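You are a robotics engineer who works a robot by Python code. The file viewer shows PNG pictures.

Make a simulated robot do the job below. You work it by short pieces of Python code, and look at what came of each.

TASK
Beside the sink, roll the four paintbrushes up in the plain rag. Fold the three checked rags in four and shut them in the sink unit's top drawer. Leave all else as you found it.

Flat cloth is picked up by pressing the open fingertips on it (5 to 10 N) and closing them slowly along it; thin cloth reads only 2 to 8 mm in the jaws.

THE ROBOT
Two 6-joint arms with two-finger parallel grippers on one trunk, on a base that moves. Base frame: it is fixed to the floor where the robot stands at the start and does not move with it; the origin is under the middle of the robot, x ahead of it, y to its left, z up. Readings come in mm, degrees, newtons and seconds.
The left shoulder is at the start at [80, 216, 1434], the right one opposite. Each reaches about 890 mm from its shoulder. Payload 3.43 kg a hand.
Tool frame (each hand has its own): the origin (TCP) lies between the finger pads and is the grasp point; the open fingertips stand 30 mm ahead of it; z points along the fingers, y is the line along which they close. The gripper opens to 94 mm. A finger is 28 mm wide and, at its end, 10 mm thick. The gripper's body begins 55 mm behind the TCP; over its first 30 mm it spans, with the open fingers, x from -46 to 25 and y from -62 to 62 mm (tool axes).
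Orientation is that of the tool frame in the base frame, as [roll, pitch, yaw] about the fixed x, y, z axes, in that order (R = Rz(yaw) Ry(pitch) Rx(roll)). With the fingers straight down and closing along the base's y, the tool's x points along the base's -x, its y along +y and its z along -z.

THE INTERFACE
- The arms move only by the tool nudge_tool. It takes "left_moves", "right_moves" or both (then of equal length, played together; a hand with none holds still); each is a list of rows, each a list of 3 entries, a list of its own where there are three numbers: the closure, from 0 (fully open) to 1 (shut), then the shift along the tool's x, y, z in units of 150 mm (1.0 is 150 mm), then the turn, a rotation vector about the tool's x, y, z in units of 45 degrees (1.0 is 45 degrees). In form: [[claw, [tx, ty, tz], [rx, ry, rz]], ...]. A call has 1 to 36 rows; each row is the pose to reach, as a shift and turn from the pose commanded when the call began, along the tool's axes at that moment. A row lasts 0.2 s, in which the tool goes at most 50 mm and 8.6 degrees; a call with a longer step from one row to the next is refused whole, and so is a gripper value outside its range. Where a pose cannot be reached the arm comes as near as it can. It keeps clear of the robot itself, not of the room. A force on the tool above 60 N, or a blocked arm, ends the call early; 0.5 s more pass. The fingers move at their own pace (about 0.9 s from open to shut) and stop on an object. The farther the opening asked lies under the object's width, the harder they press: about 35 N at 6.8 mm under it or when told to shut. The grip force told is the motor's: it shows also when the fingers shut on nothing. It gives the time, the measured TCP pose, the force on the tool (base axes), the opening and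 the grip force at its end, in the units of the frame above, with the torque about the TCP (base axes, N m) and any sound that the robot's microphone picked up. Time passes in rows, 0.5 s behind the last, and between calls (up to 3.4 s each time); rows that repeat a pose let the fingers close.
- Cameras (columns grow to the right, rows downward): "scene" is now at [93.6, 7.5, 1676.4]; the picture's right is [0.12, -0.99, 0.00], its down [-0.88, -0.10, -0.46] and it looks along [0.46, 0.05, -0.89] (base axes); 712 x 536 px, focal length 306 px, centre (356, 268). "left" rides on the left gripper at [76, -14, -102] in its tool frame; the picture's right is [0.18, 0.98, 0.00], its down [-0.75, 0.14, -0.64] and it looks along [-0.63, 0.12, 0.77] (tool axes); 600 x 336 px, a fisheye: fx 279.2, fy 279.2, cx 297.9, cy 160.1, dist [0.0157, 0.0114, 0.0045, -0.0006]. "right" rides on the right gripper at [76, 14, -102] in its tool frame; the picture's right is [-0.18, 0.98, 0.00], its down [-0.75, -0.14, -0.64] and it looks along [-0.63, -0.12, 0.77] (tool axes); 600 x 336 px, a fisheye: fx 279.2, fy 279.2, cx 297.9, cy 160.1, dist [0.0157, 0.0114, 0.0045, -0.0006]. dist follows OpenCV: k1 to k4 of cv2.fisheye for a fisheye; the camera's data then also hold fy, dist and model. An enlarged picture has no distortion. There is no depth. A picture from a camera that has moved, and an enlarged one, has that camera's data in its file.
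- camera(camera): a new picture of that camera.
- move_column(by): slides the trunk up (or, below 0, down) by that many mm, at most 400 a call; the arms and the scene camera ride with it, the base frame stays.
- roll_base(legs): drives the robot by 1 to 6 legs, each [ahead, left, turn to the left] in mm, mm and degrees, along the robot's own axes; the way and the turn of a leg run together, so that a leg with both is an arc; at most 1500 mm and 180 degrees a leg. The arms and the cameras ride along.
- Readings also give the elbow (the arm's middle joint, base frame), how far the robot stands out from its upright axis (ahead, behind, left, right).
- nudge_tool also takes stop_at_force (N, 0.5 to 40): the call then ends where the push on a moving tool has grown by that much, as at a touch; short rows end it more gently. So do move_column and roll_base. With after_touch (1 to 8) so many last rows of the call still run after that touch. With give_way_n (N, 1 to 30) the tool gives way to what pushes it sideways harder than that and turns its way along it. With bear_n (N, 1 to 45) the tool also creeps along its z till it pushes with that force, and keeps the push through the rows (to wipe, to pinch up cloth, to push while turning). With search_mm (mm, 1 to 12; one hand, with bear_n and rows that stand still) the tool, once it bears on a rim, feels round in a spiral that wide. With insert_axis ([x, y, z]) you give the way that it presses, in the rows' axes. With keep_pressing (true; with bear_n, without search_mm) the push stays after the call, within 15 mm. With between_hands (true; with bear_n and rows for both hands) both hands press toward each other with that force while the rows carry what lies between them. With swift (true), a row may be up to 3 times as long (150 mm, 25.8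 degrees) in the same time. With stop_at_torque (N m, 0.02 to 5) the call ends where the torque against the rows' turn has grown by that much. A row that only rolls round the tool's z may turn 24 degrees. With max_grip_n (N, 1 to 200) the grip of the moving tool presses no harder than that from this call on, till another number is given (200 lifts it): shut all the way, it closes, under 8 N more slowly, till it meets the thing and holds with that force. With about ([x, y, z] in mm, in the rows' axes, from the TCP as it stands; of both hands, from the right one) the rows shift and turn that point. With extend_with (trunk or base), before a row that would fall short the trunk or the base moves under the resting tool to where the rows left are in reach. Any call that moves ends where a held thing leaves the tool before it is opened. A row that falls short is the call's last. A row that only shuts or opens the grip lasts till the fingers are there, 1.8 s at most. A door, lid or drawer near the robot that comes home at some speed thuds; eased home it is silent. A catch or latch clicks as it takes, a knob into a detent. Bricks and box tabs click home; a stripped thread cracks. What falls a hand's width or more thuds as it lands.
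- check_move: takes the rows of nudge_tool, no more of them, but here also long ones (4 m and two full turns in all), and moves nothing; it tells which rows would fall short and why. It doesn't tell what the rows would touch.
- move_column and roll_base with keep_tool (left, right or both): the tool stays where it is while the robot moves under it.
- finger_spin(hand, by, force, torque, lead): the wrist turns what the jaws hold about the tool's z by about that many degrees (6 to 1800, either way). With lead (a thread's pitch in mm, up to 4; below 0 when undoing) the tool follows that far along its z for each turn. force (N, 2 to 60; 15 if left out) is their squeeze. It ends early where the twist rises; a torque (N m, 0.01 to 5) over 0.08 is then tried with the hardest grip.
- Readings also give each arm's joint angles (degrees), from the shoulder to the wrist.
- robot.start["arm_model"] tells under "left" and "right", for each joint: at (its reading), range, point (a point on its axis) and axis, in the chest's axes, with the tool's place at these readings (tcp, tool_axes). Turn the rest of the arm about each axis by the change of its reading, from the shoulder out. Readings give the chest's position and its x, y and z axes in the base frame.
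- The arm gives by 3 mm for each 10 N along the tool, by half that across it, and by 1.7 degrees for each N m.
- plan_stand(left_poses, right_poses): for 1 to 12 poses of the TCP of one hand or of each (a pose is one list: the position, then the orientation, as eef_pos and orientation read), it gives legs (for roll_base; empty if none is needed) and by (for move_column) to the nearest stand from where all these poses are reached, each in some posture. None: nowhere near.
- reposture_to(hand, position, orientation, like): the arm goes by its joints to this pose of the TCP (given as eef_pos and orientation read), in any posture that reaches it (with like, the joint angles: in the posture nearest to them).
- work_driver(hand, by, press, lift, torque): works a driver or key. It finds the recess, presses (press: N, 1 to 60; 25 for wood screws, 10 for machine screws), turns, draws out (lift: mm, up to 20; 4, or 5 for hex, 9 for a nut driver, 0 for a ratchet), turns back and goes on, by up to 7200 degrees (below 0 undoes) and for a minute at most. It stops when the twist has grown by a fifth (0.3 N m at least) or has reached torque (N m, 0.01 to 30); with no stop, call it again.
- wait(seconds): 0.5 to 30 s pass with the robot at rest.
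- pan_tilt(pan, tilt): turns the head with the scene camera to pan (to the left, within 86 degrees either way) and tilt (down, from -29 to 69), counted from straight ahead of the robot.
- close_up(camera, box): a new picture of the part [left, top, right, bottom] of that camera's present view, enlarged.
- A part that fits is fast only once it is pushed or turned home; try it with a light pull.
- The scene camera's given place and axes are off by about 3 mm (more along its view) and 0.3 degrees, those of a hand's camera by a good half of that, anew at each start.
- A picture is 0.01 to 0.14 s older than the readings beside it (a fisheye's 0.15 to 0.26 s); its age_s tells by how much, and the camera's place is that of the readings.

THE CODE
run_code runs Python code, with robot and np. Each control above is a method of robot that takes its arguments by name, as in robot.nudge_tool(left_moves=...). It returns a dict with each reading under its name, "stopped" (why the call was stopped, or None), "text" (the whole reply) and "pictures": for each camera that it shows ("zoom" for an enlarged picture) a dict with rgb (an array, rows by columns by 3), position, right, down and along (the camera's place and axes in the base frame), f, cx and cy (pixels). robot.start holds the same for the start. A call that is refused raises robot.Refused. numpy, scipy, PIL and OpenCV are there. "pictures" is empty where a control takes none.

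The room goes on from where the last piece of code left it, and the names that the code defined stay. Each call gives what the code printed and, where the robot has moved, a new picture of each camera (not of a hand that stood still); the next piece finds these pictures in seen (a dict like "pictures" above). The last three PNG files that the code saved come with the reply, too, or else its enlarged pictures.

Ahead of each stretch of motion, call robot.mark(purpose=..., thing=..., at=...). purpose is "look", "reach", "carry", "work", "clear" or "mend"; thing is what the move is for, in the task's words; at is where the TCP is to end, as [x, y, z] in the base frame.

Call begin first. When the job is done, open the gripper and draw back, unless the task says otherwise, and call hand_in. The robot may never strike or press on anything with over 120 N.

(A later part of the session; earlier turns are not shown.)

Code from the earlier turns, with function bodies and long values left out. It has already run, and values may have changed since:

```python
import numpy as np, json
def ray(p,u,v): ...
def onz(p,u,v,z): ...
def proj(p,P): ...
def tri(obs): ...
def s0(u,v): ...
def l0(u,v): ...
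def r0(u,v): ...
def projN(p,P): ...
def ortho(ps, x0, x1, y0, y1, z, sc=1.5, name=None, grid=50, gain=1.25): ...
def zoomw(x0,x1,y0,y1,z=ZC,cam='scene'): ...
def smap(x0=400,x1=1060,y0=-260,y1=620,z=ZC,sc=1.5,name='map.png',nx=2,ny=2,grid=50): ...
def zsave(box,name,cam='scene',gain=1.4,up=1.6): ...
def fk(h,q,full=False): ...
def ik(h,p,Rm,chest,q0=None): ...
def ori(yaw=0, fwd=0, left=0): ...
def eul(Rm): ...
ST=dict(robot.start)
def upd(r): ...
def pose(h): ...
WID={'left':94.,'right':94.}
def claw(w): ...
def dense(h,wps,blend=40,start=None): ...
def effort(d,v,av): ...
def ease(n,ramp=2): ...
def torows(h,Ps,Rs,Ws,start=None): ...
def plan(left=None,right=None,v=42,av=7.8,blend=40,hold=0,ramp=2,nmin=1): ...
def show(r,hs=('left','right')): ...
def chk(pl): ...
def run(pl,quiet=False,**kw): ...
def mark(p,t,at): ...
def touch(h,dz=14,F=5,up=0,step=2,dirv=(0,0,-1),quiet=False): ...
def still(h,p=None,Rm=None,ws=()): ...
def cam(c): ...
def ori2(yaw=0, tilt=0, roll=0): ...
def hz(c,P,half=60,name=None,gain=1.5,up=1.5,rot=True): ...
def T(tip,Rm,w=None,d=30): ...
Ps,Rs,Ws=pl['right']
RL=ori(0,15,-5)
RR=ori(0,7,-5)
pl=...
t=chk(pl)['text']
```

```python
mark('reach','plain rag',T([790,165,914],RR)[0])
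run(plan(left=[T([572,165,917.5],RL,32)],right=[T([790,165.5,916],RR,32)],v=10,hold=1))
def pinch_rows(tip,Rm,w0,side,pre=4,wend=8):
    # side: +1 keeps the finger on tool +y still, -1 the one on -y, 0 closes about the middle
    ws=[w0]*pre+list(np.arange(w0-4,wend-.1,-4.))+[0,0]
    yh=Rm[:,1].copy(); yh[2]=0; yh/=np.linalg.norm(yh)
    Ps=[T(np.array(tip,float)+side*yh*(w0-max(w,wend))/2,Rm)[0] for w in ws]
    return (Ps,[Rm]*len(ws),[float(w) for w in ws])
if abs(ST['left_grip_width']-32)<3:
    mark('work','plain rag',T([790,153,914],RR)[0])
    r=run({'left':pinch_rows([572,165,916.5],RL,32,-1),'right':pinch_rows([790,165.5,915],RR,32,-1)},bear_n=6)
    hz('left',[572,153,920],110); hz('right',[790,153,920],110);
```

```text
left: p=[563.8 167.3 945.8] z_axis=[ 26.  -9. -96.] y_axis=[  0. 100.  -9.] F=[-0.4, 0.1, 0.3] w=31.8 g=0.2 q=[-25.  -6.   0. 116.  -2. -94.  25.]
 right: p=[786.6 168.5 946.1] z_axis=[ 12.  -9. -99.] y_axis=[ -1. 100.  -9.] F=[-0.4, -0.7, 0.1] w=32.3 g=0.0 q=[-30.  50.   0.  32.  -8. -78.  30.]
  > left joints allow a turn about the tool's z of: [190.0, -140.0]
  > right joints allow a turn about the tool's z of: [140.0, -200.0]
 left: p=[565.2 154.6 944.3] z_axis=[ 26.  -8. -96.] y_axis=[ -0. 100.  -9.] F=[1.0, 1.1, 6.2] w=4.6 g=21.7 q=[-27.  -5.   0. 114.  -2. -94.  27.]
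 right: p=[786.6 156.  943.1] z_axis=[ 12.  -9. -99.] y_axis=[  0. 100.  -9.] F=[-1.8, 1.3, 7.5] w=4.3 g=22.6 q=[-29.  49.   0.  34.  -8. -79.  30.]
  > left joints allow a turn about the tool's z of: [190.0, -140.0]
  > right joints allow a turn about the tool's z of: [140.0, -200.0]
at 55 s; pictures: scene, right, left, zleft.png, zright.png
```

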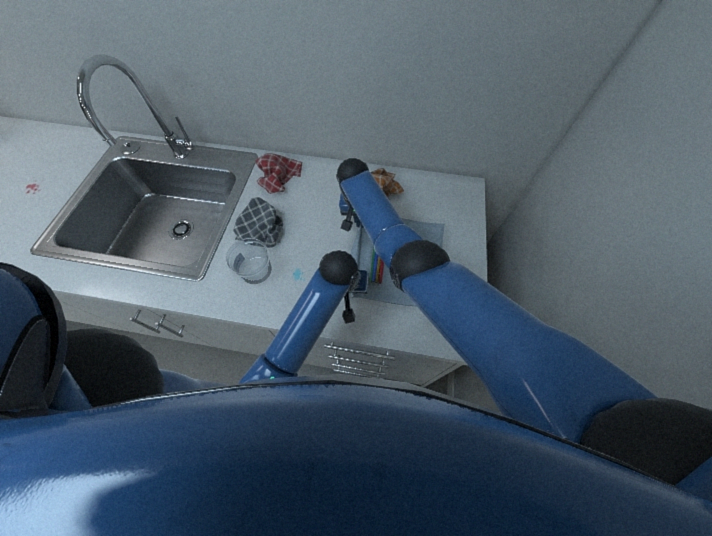

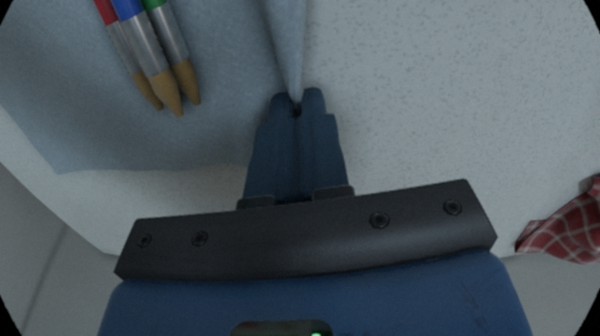

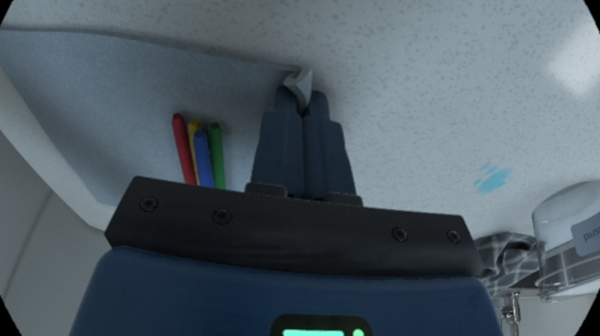

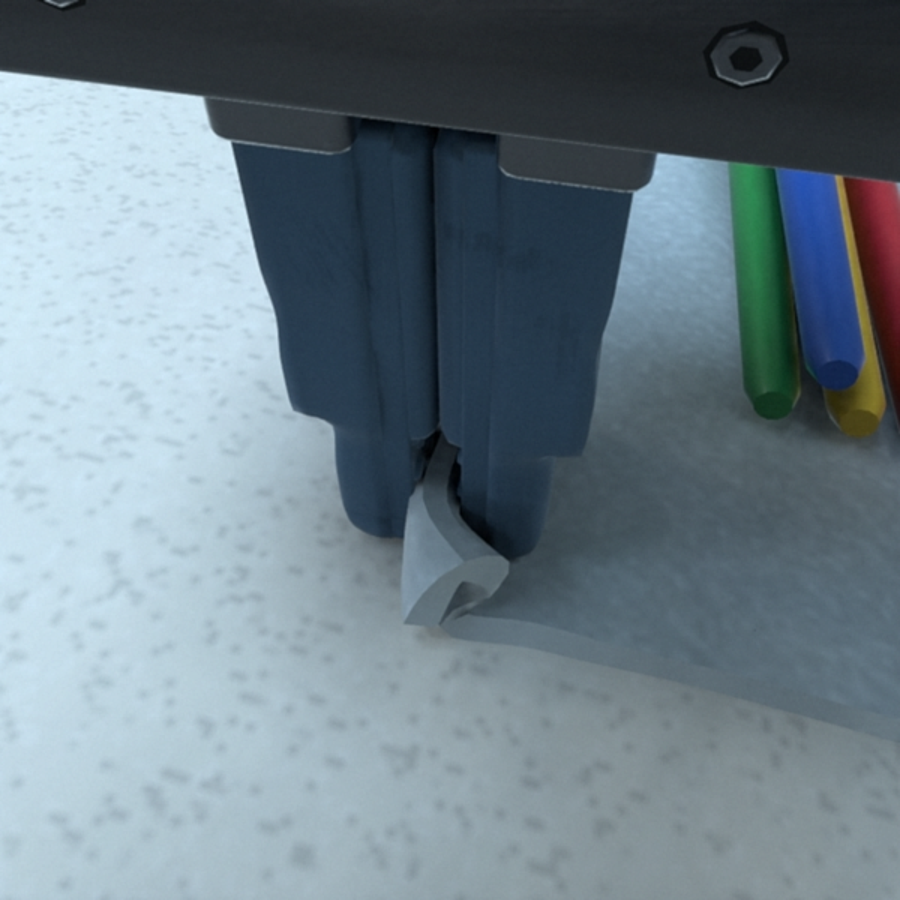

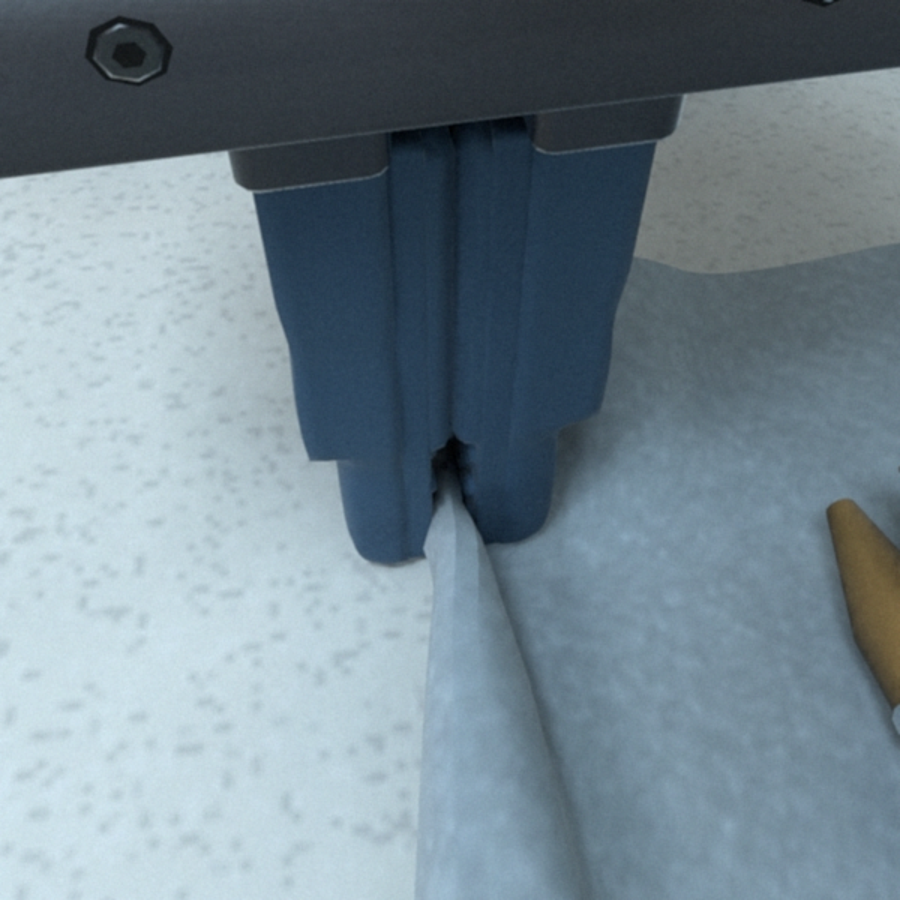

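```python
arc=[(146,932,.12),(130,948,.35),(108,954,.6),(88,948,.85),(74,935,1)]
lw=[T([572,y,z+2],ori(0,15,-5+17*f),0) for y,z,f in arc]
rw=[T([790,y,z+1],ori(0,7,-5+47*f),0) for y,z,f in arc]
def sync(wl,wr,k=2):
    # same waypoint timing for both hands
    out={}
    for h,w in(('left',wl),('right',wr)):
        if w is None: continue
        P,RR,W=dense(h,w,blend=15); n=len(w); idx=np.round(np.linspace(0,len(P)-1,n*k+1)).astype(int)[1:]
        out[h]=(list(P[idx]),list(RR[idx].as_matrix()),list(W[idx]))
    return out
pl=sync(lw,rw,2)
t=chk(pl)['text'];print(t)
if 'every row' in t:
    mark('work','plain rag',rw[-1][0]); run(pl)
    hz('left',[572,85,930],130); hz('right',[770,80,930],150);
```

```text
every row is in reach
 left: p=[564.4  68.5 961.8] z_axis=[ 26.  20. -95.] y_axis=[ 0. 98. 21.] F=[1.3, -1.2, 0.4] w=4.6 g=22.5 q=[ -46.    9.    0.  101.  -20. -107.   38.]
 right: p=[786.2  53.1 954.4] z_axis=[ 13.  67. -73.] y_axis=[ 0. 74. 67.] F=[-1.8, 0.6, 0.0] w=4.1 g=20.5 q=[ -4.  30.   0.  60.  42. -81.   3.]
  > left joints allow a turn about the tool's z of: [210.0, -130.0]
  > right joints allow a turn about the tool's z of: [170.0, -170.0]
at 58 s; pictures: scene, right, left, zleft.png, zright.png
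```

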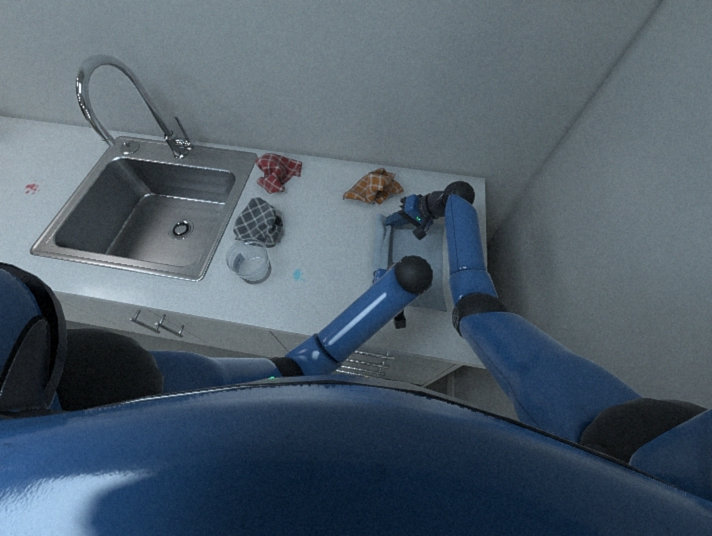

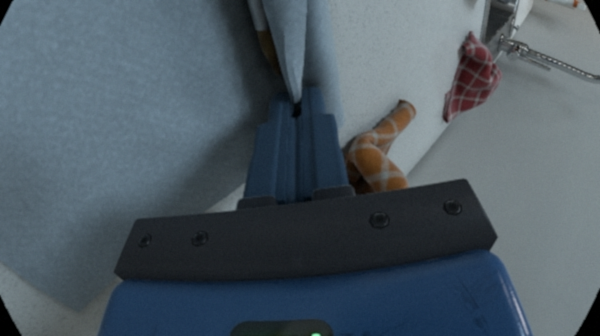

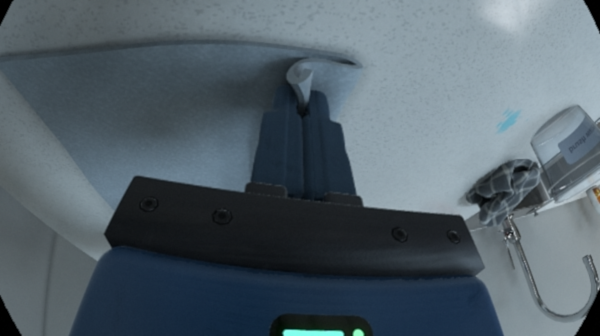

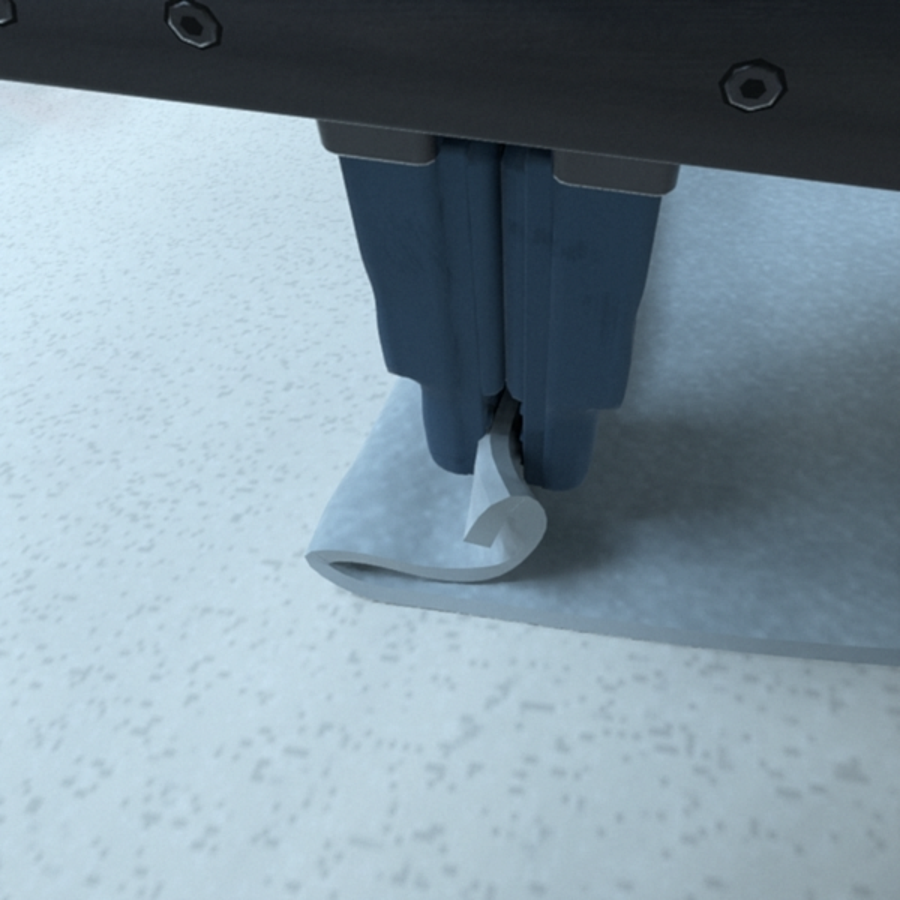

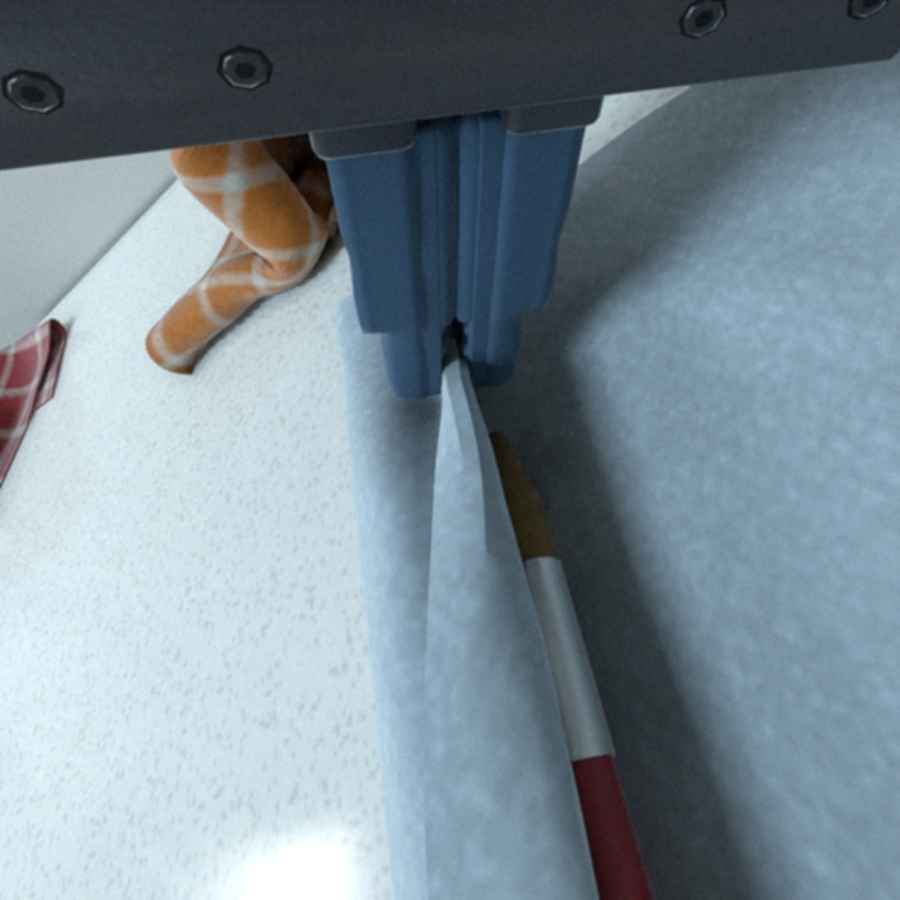

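```python
z=zoomw(520,850,-120,180); ortho(z,520,850,-120,180,928,3,'map.png',grid=20)
hz('right',[730,70,925],200);
```

```text
at 61 s; pictures: map.png, zright.png
```

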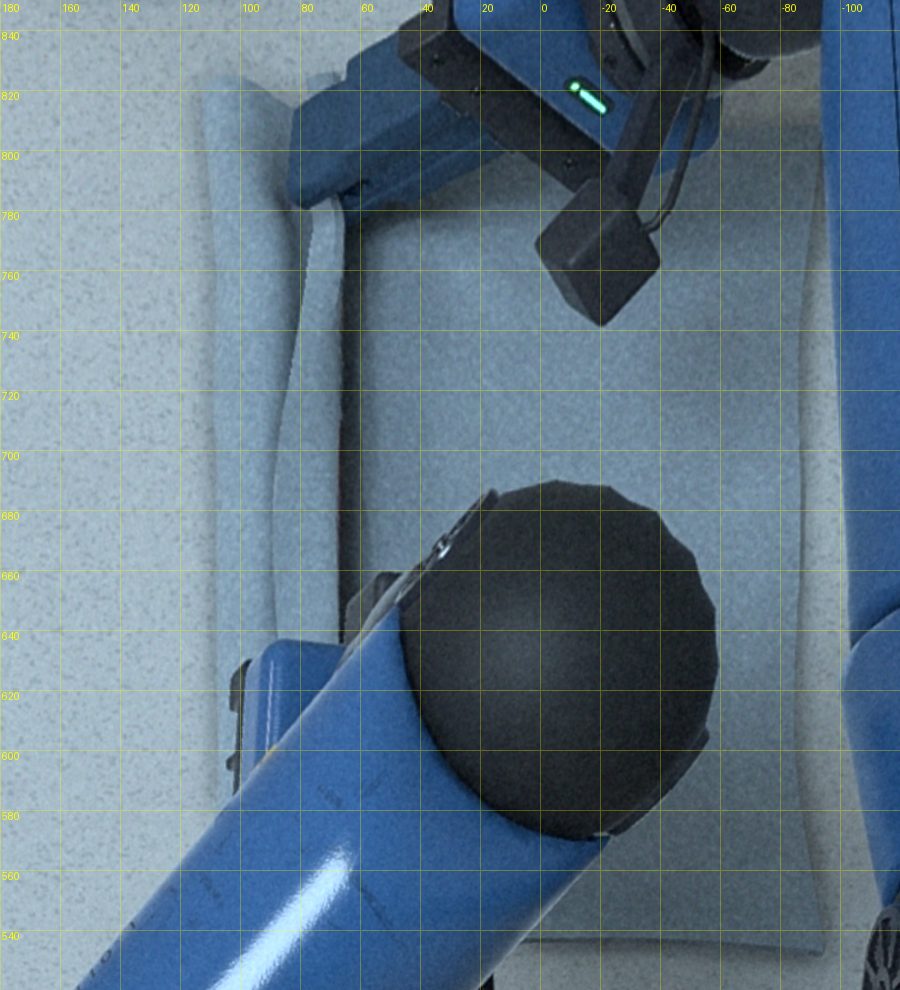

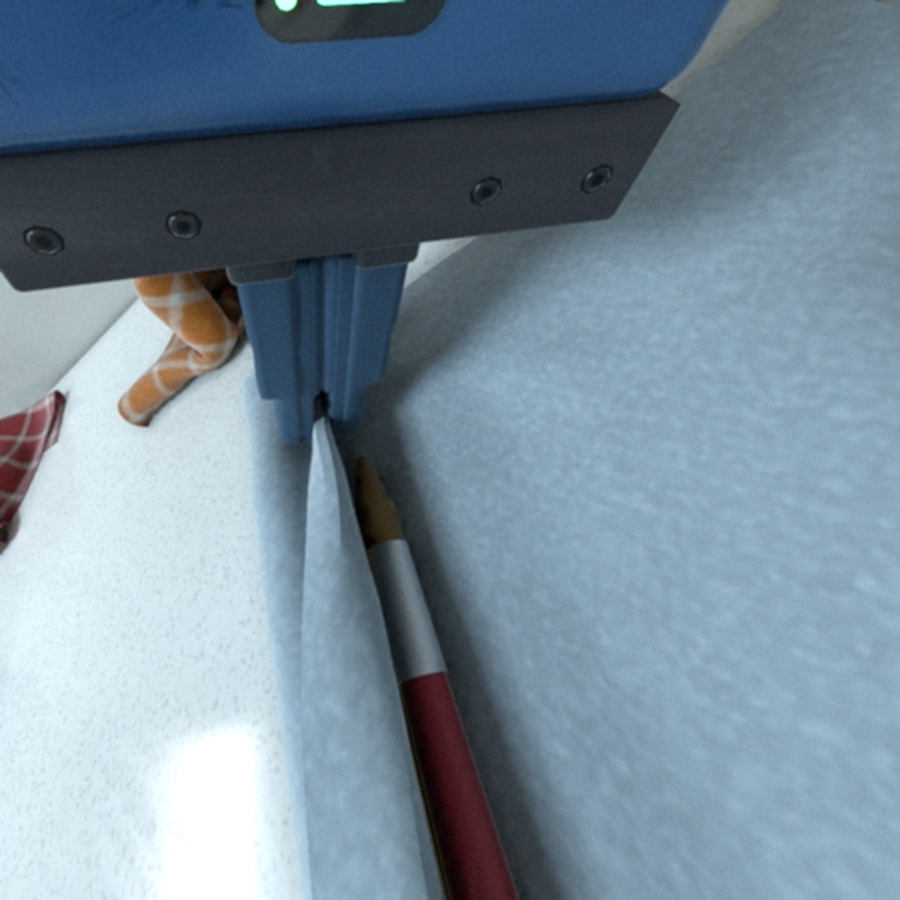

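```python
p,Rm=pose('right'); zt=Rm[:,2]
mark('clear','plain rag',p-40*zt)
Ps=[p,p,p-2*zt,p-10*zt,p-24*zt,p-40*zt]; ws=[10,14,20,28,36,44]
run({'right':(Ps,[Rm]*6,ws)})
z=zoomw(520,850,-120,180); ortho(z,520,850,-120,180,928,3,'map.png',grid=20)
hz('right',[760,70,925],200);
```

```text
right: p=[780.8  27.  983.5] z_axis=[ 12.  67. -74.] y_axis=[ 0. 74. 67.] F=[-1.5, 2.1, -0.3] w=44.2 g=0.0 q=[ -1.  29.   0.  68.  42. -88.   5.]
  > right joints allow a turn about the tool's z of: [160.0, -170.0]
at 68 s; pictures: scene, right, map.png, zright.png
```

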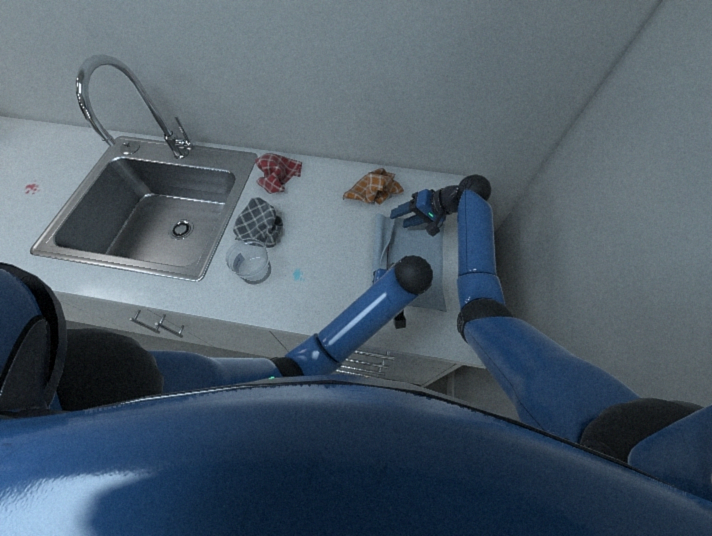

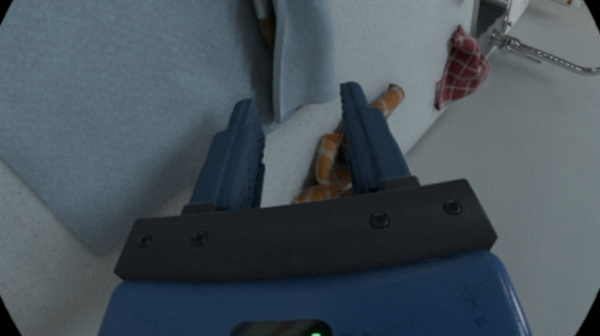

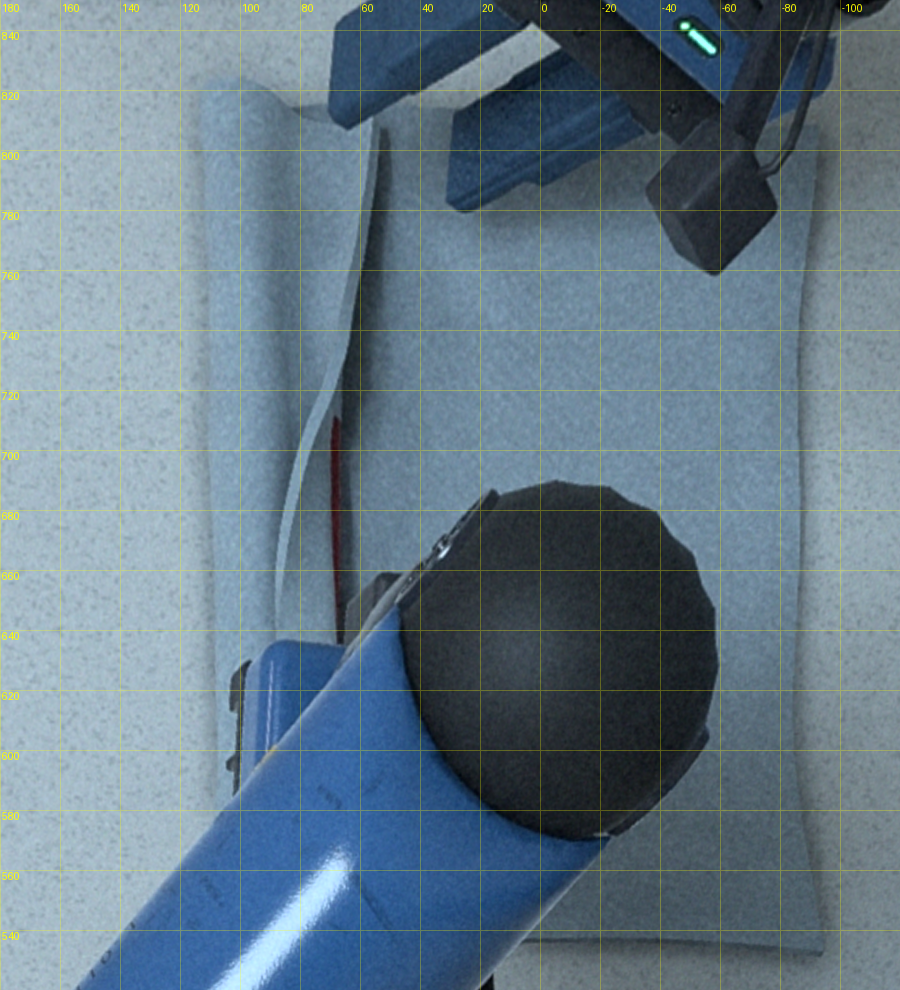

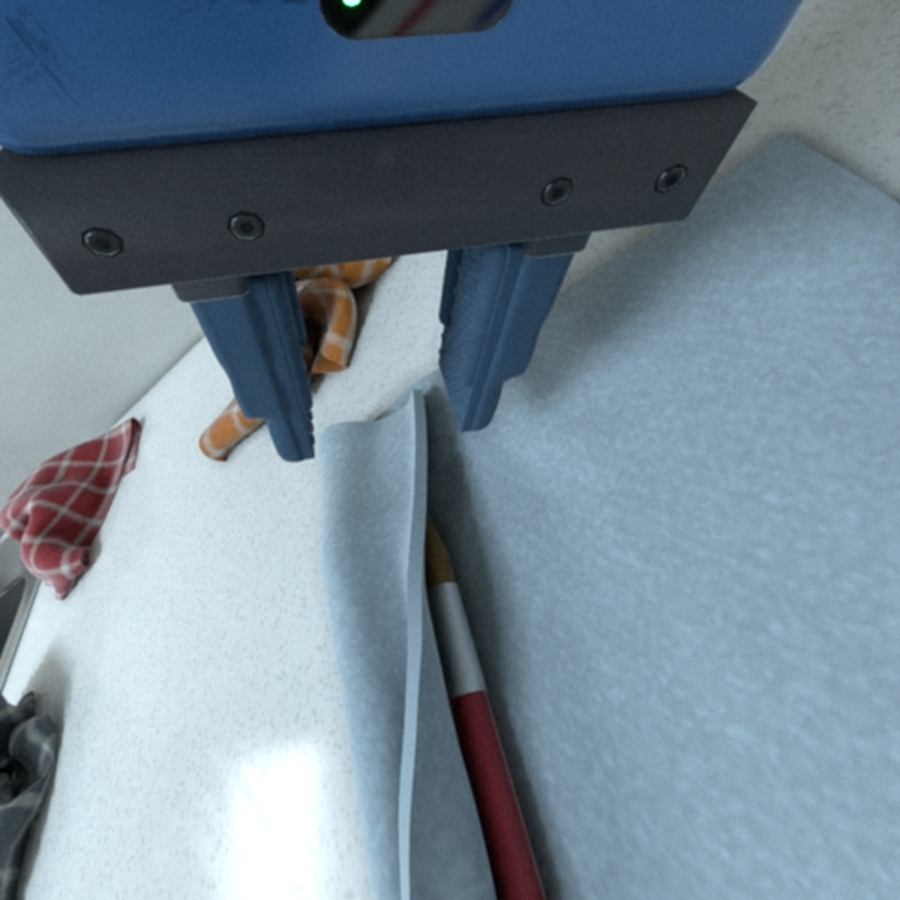

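```python
p,Rm=pose('left')
mark('clear','plain rag',[480,190,975])
pre=([p]*4,[Rm]*4,[10.,18.,26.,26.])
WID['left']=26.
pl=plan(left=[(p+[0,-26,2],Rm,26),(p+[-5,-28,35],ori(0,18,5),30),([505,90,1000],ori2(-10,28),60),([475,175,975],ori2(-22,36),94)],blend=15,v=30)
pl={'left':tuple(a+b for a,b in zip(pre,pl['left']))}
t=chk(pl)['text'];print(len(pl['left'][0]),t)
if 'every row' in t:
    run(pl)
    z=zoomw(520,850,-120,180); ortho(z,520,850,-120,180,928,3,'map.png',grid=20)
    hz('left',[600,80,925],70); hz('right',[760,70,925],200);
```

```text
13 every row is in reach
 left: p=[474.9 175.  975.2] z_axis=[ 55. -22. -81.] y_axis=[37. 93. -0.] F=[-0.1, -1.0, 0.7] w=93.9 g=0.0 q=[-35. -31.   0. 134.  -8. -68.  14.]
  > left joints allow a turn about the tool's z of: [180.0, -150.0]
at 71 s; pictures: scene, left, map.png, zleft.png, zright.png
```

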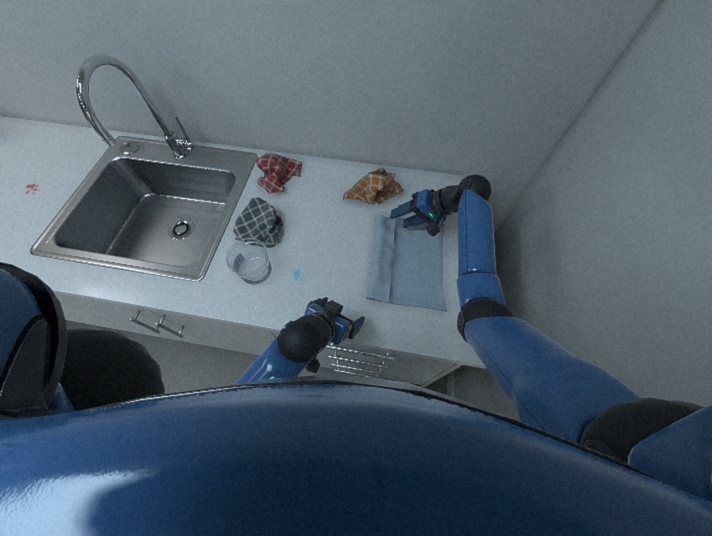

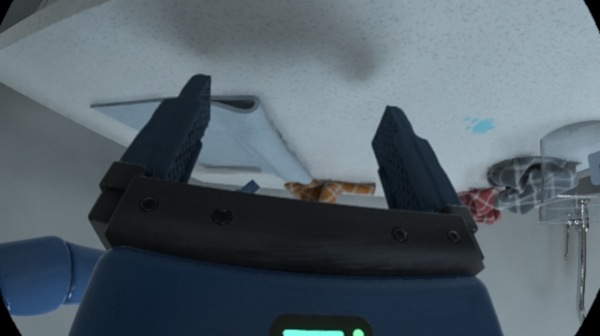

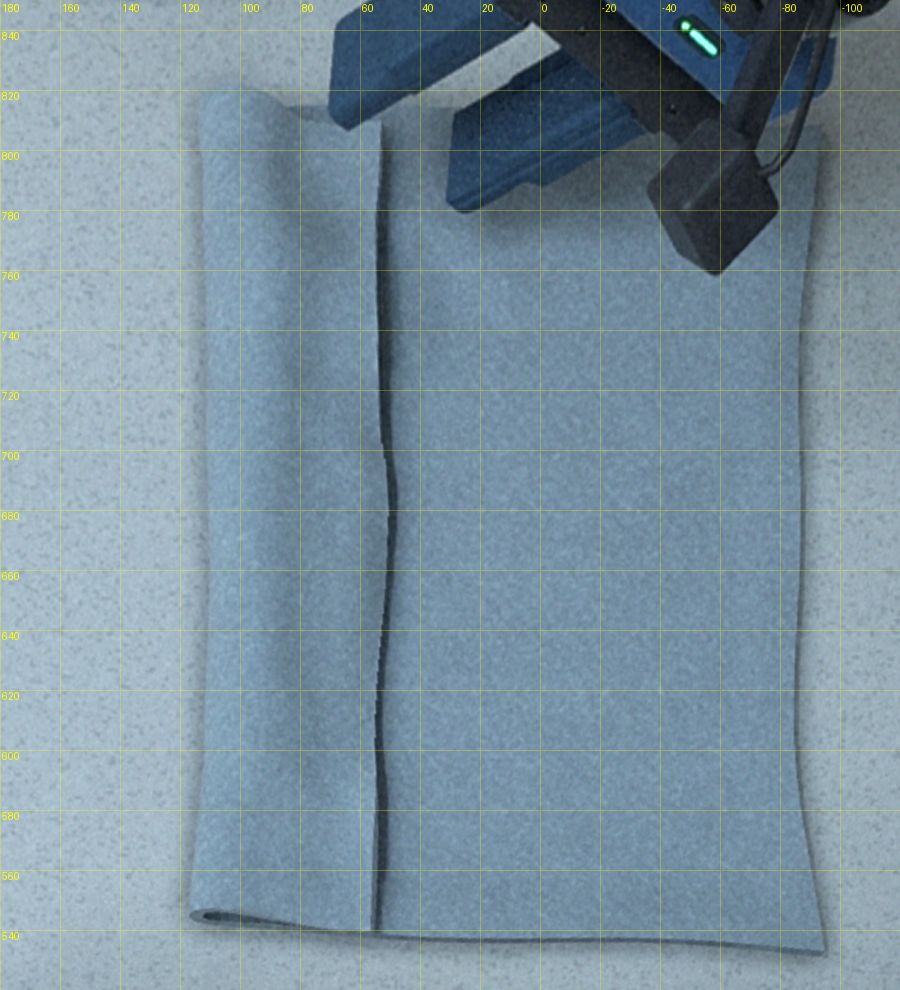

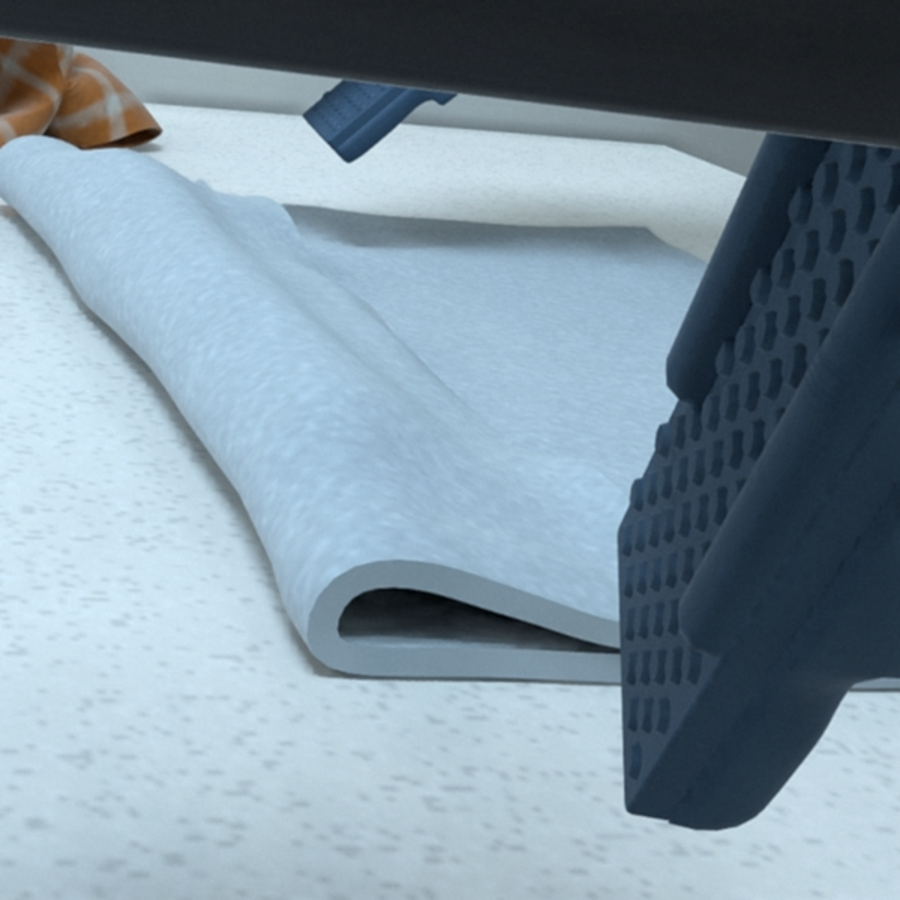

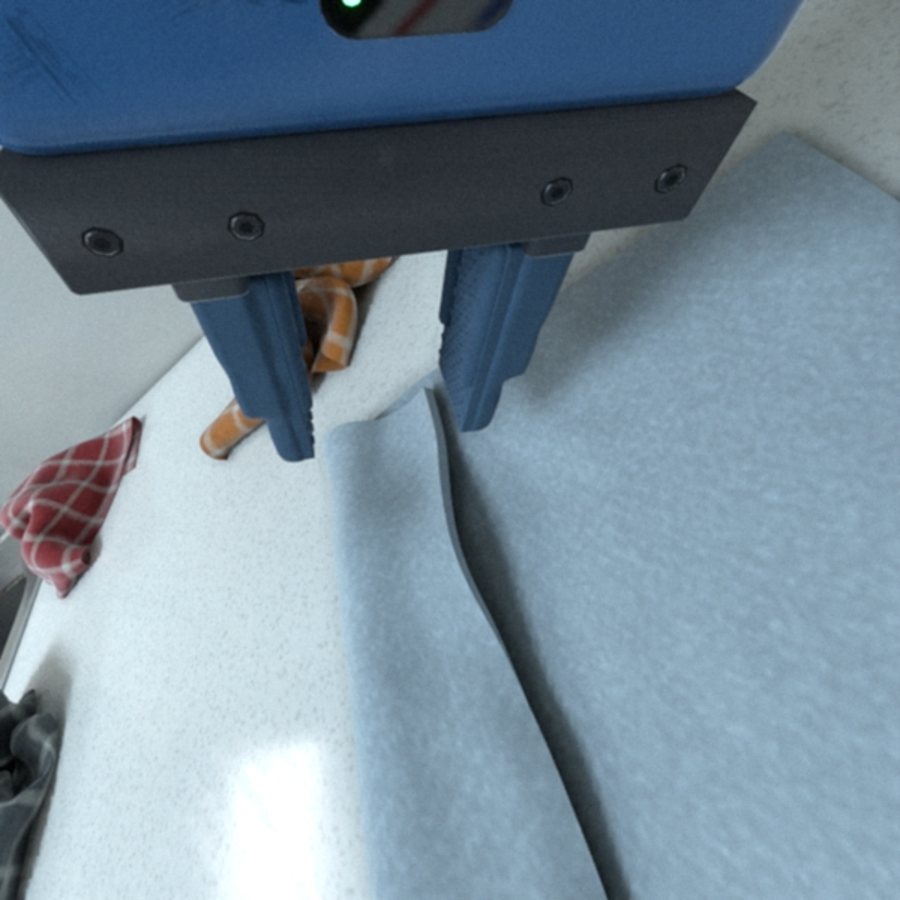

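```python
RG=ori(-1,0,-4)
pl=plan(right=[T([740,70,970],ori(0,3,20),56),T([700,87,950],RG,60)],blend=25)
t=chk(pl)['text'];print(len(pl['right'][0]),t)
if 'every row' in t:
    mark('reach','rag with paintbrushes',T([700,87,914.5],RG)[0]); run(pl)
    pR=cam('right'); ortho(pR,640,800,0,160,922,4,'mR.png',grid=20)
    hz('left',[640,80,925],70);
```

```text
8 every row is in reach
 right: p=[700.6  88.5 980.1] z_axis=[   0.   -7. -100.] y_axis=[  1. 100.  -7.] F=[0.2, 0.0, -0.7] w=59.2 g=0.0 q=[ -25.   28.    0.   78.   -4. -108.   25.]
  > right joints allow a turn about the tool's z of: [140.0, -190.0]
at 73 s; pictures: scene, right, mR.png, zleft.png
```

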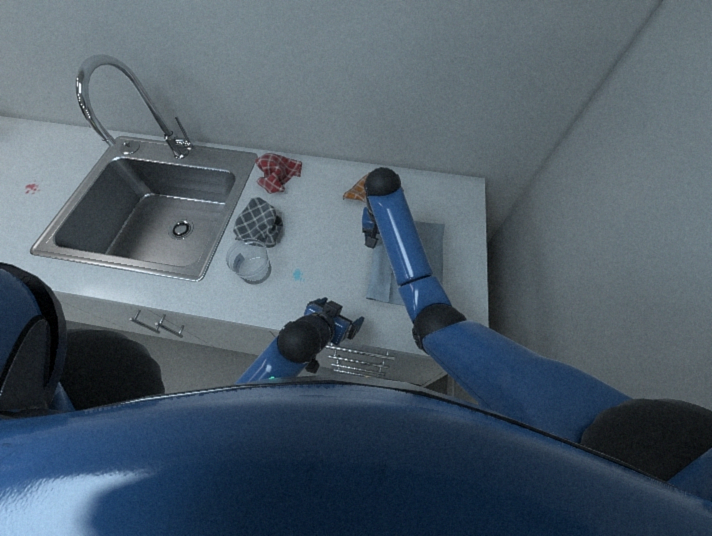

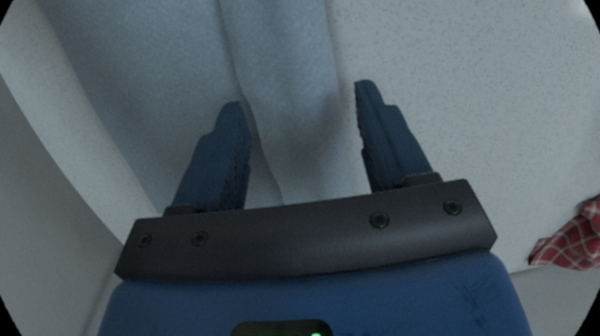

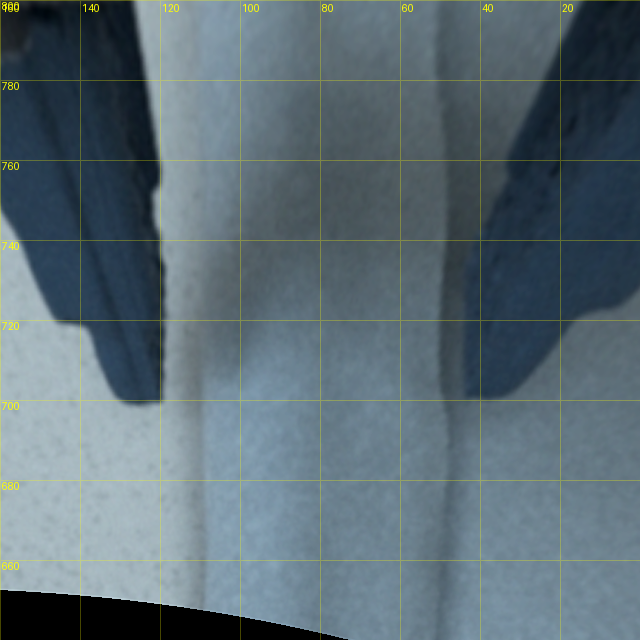

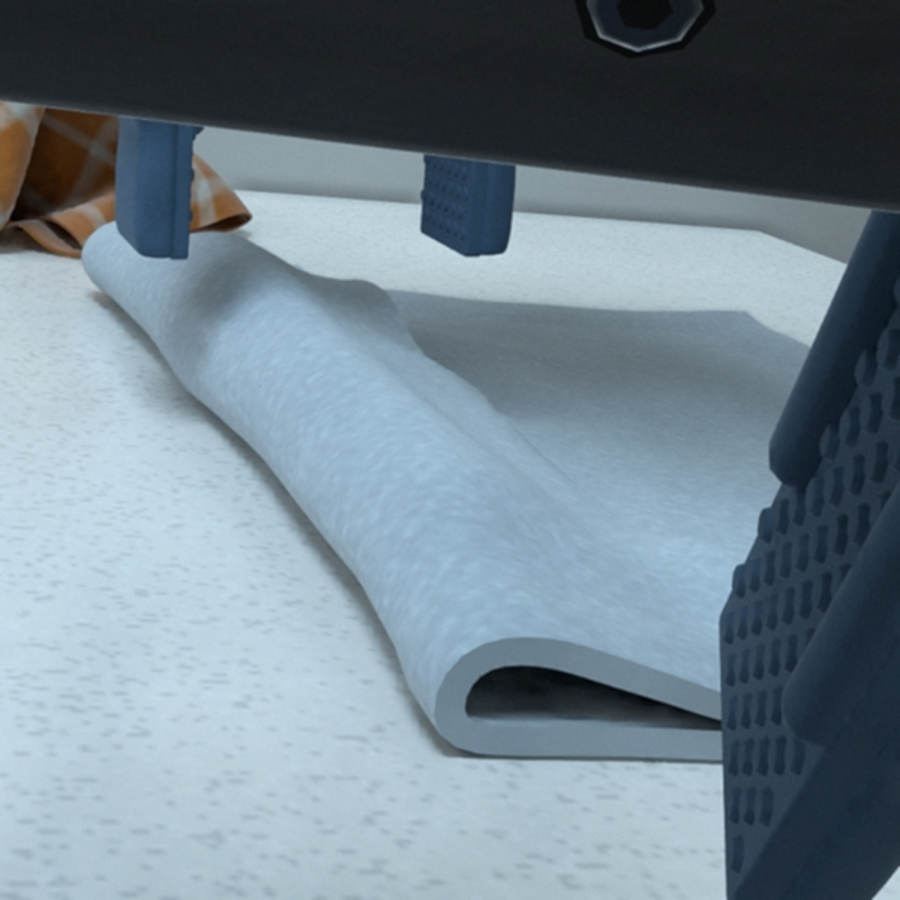

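```python
run(plan(right=[T([700,86,915],RG,61)],v=10,hold=1),max_grip_n=15)
hz('left',[640,80,925],70,name='a.png')
print(ST['right_force'])
if ST['right_force'][2]<12:
    mark('work','rag with paintbrushes',T([700,86,915],RG)[0])
    run({'right':still('right',ws=[56,51,46,41,36,30,20,20])},max_grip_n=15)
    hz('left',[640,80,925],70,name='b.png'); hz('right',[690,85,925],150);
```

```text
right: p=[700.2  88.6 944.8] z_axis=[  -0.   -7. -100.] y_axis=[  2. 100.  -7.] F=[0.0, 1.3, 1.8] w=62.2 g=0.0 q=[ -25.   28.    0.   73.   -4. -102.   26.]
  > right joints allow a turn about the tool's z of: [140.0, -190.0]
[0.0, 1.3, 1.8]
 right: p=[699.9  88.1 945.3] z_axis=[  -0.   -8. -100.] y_axis=[  2. 100.  -8.] F=[-1.0, 1.0, 1.6] w=36.4 g=13.3 q=[ -25.   28.    0.   73.   -4. -102.   26.]
  > right joints allow a turn about the tool's z of: [140.0, -190.0]
at 78 s; pictures: scene, right, a.png, b.png, zright.png
```

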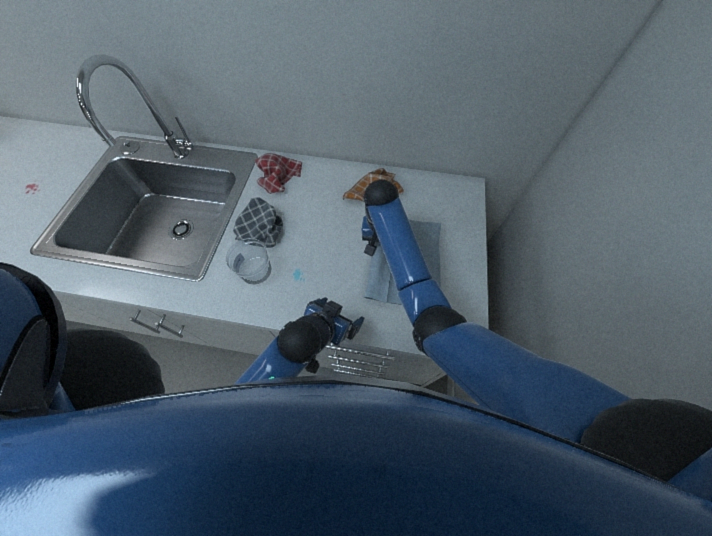

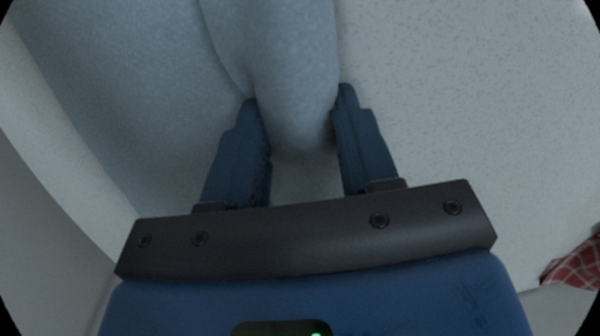

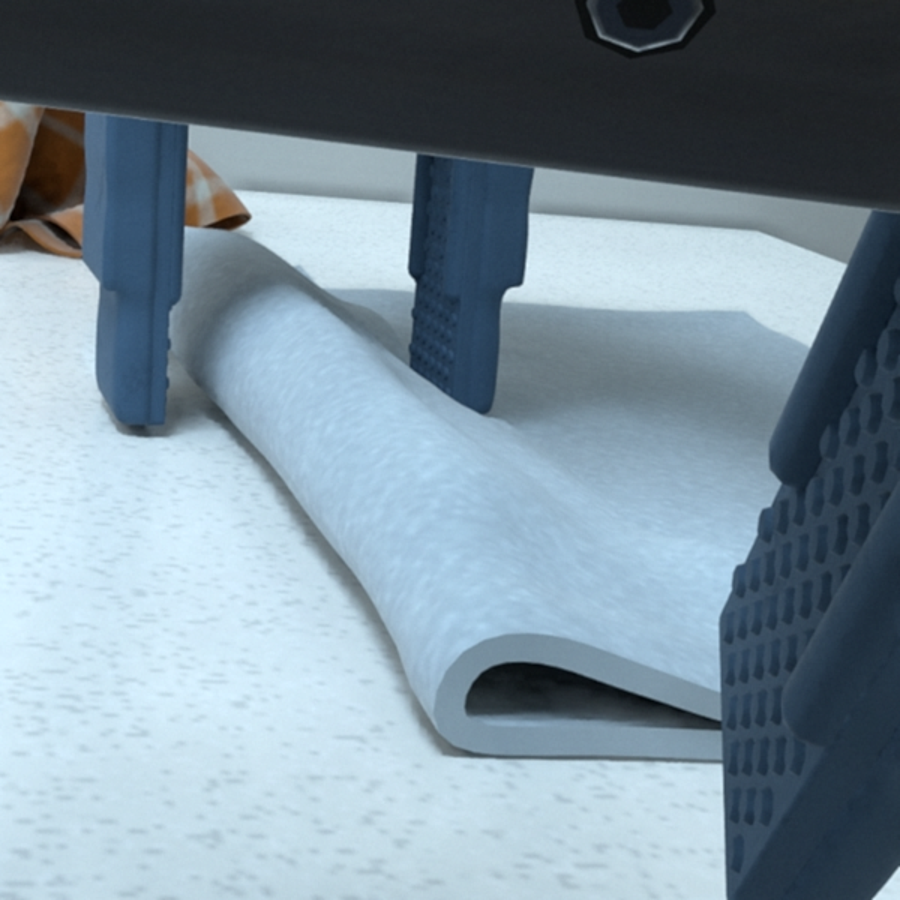

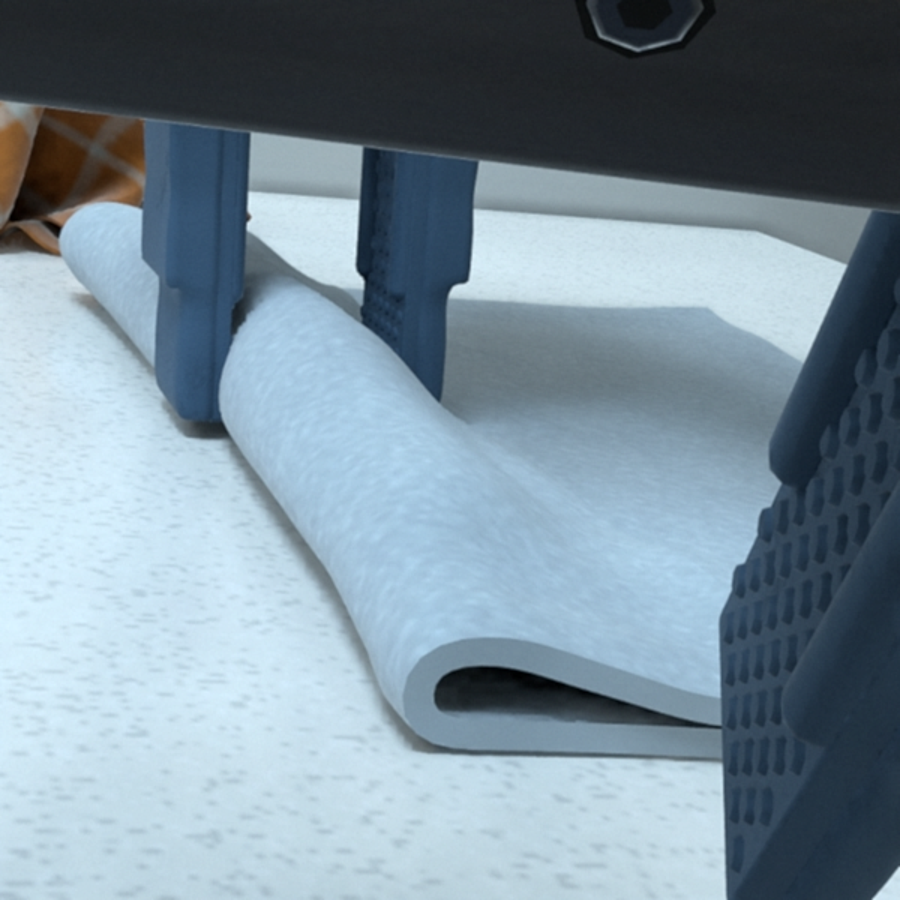

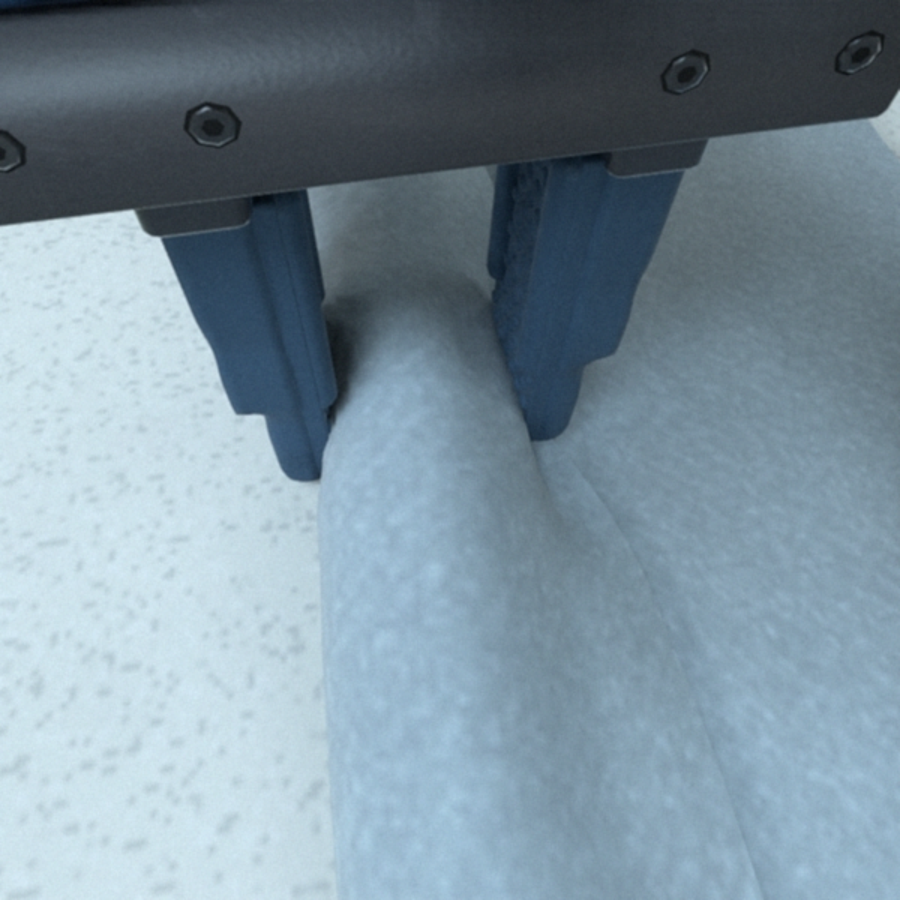

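```python
def CW(C,Rm,w,d): return T(C,Rm,w,30-d)   # C lies d mm behind the fingertips
wps=[CW([700,y,z],ori(-1,0,a),20,10.5) for y,z,a in[(84,932,8),(78,938,22),(71,943,38),(64,946,54),(58,948,68)]]
pl=sync(None,wps,3)
t=chk(pl)['text'];print(t)
if 'every row' in t:
    mark('work','rag with paintbrushes',wps[-1][0]); run(pl)
    hz('left',[620,65,930],80,name='b.png'); hz('right',[680,60,940],200);
    z=zoomw(520,850,-120,180); ortho(z,520,850,-120,180,935,3,'map.png',grid=20)
```

```text
every row is in reach
 right: p=[700.   63.9 956.7] z_axis=[  0.  53. -85.] y_axis=[ 1. 85. 53.] F=[-1.7, 0.8, 0.5] w=19.5 g=3.0 q=[ -9.  20.   0.  82.  32. -95.  14.]
 STOPPED: stopped in row 8 (right hand): the held thing left the tool; the commanded pose is now the measured one
  > right joints allow a turn about the tool's z of: [150.0, -180.0]
  > stopped in row 8 (right hand): the held thing left the tool; the commanded pose is now the measured one
at 80 s; pictures: scene, right, b.png, zright.png, map.png
```

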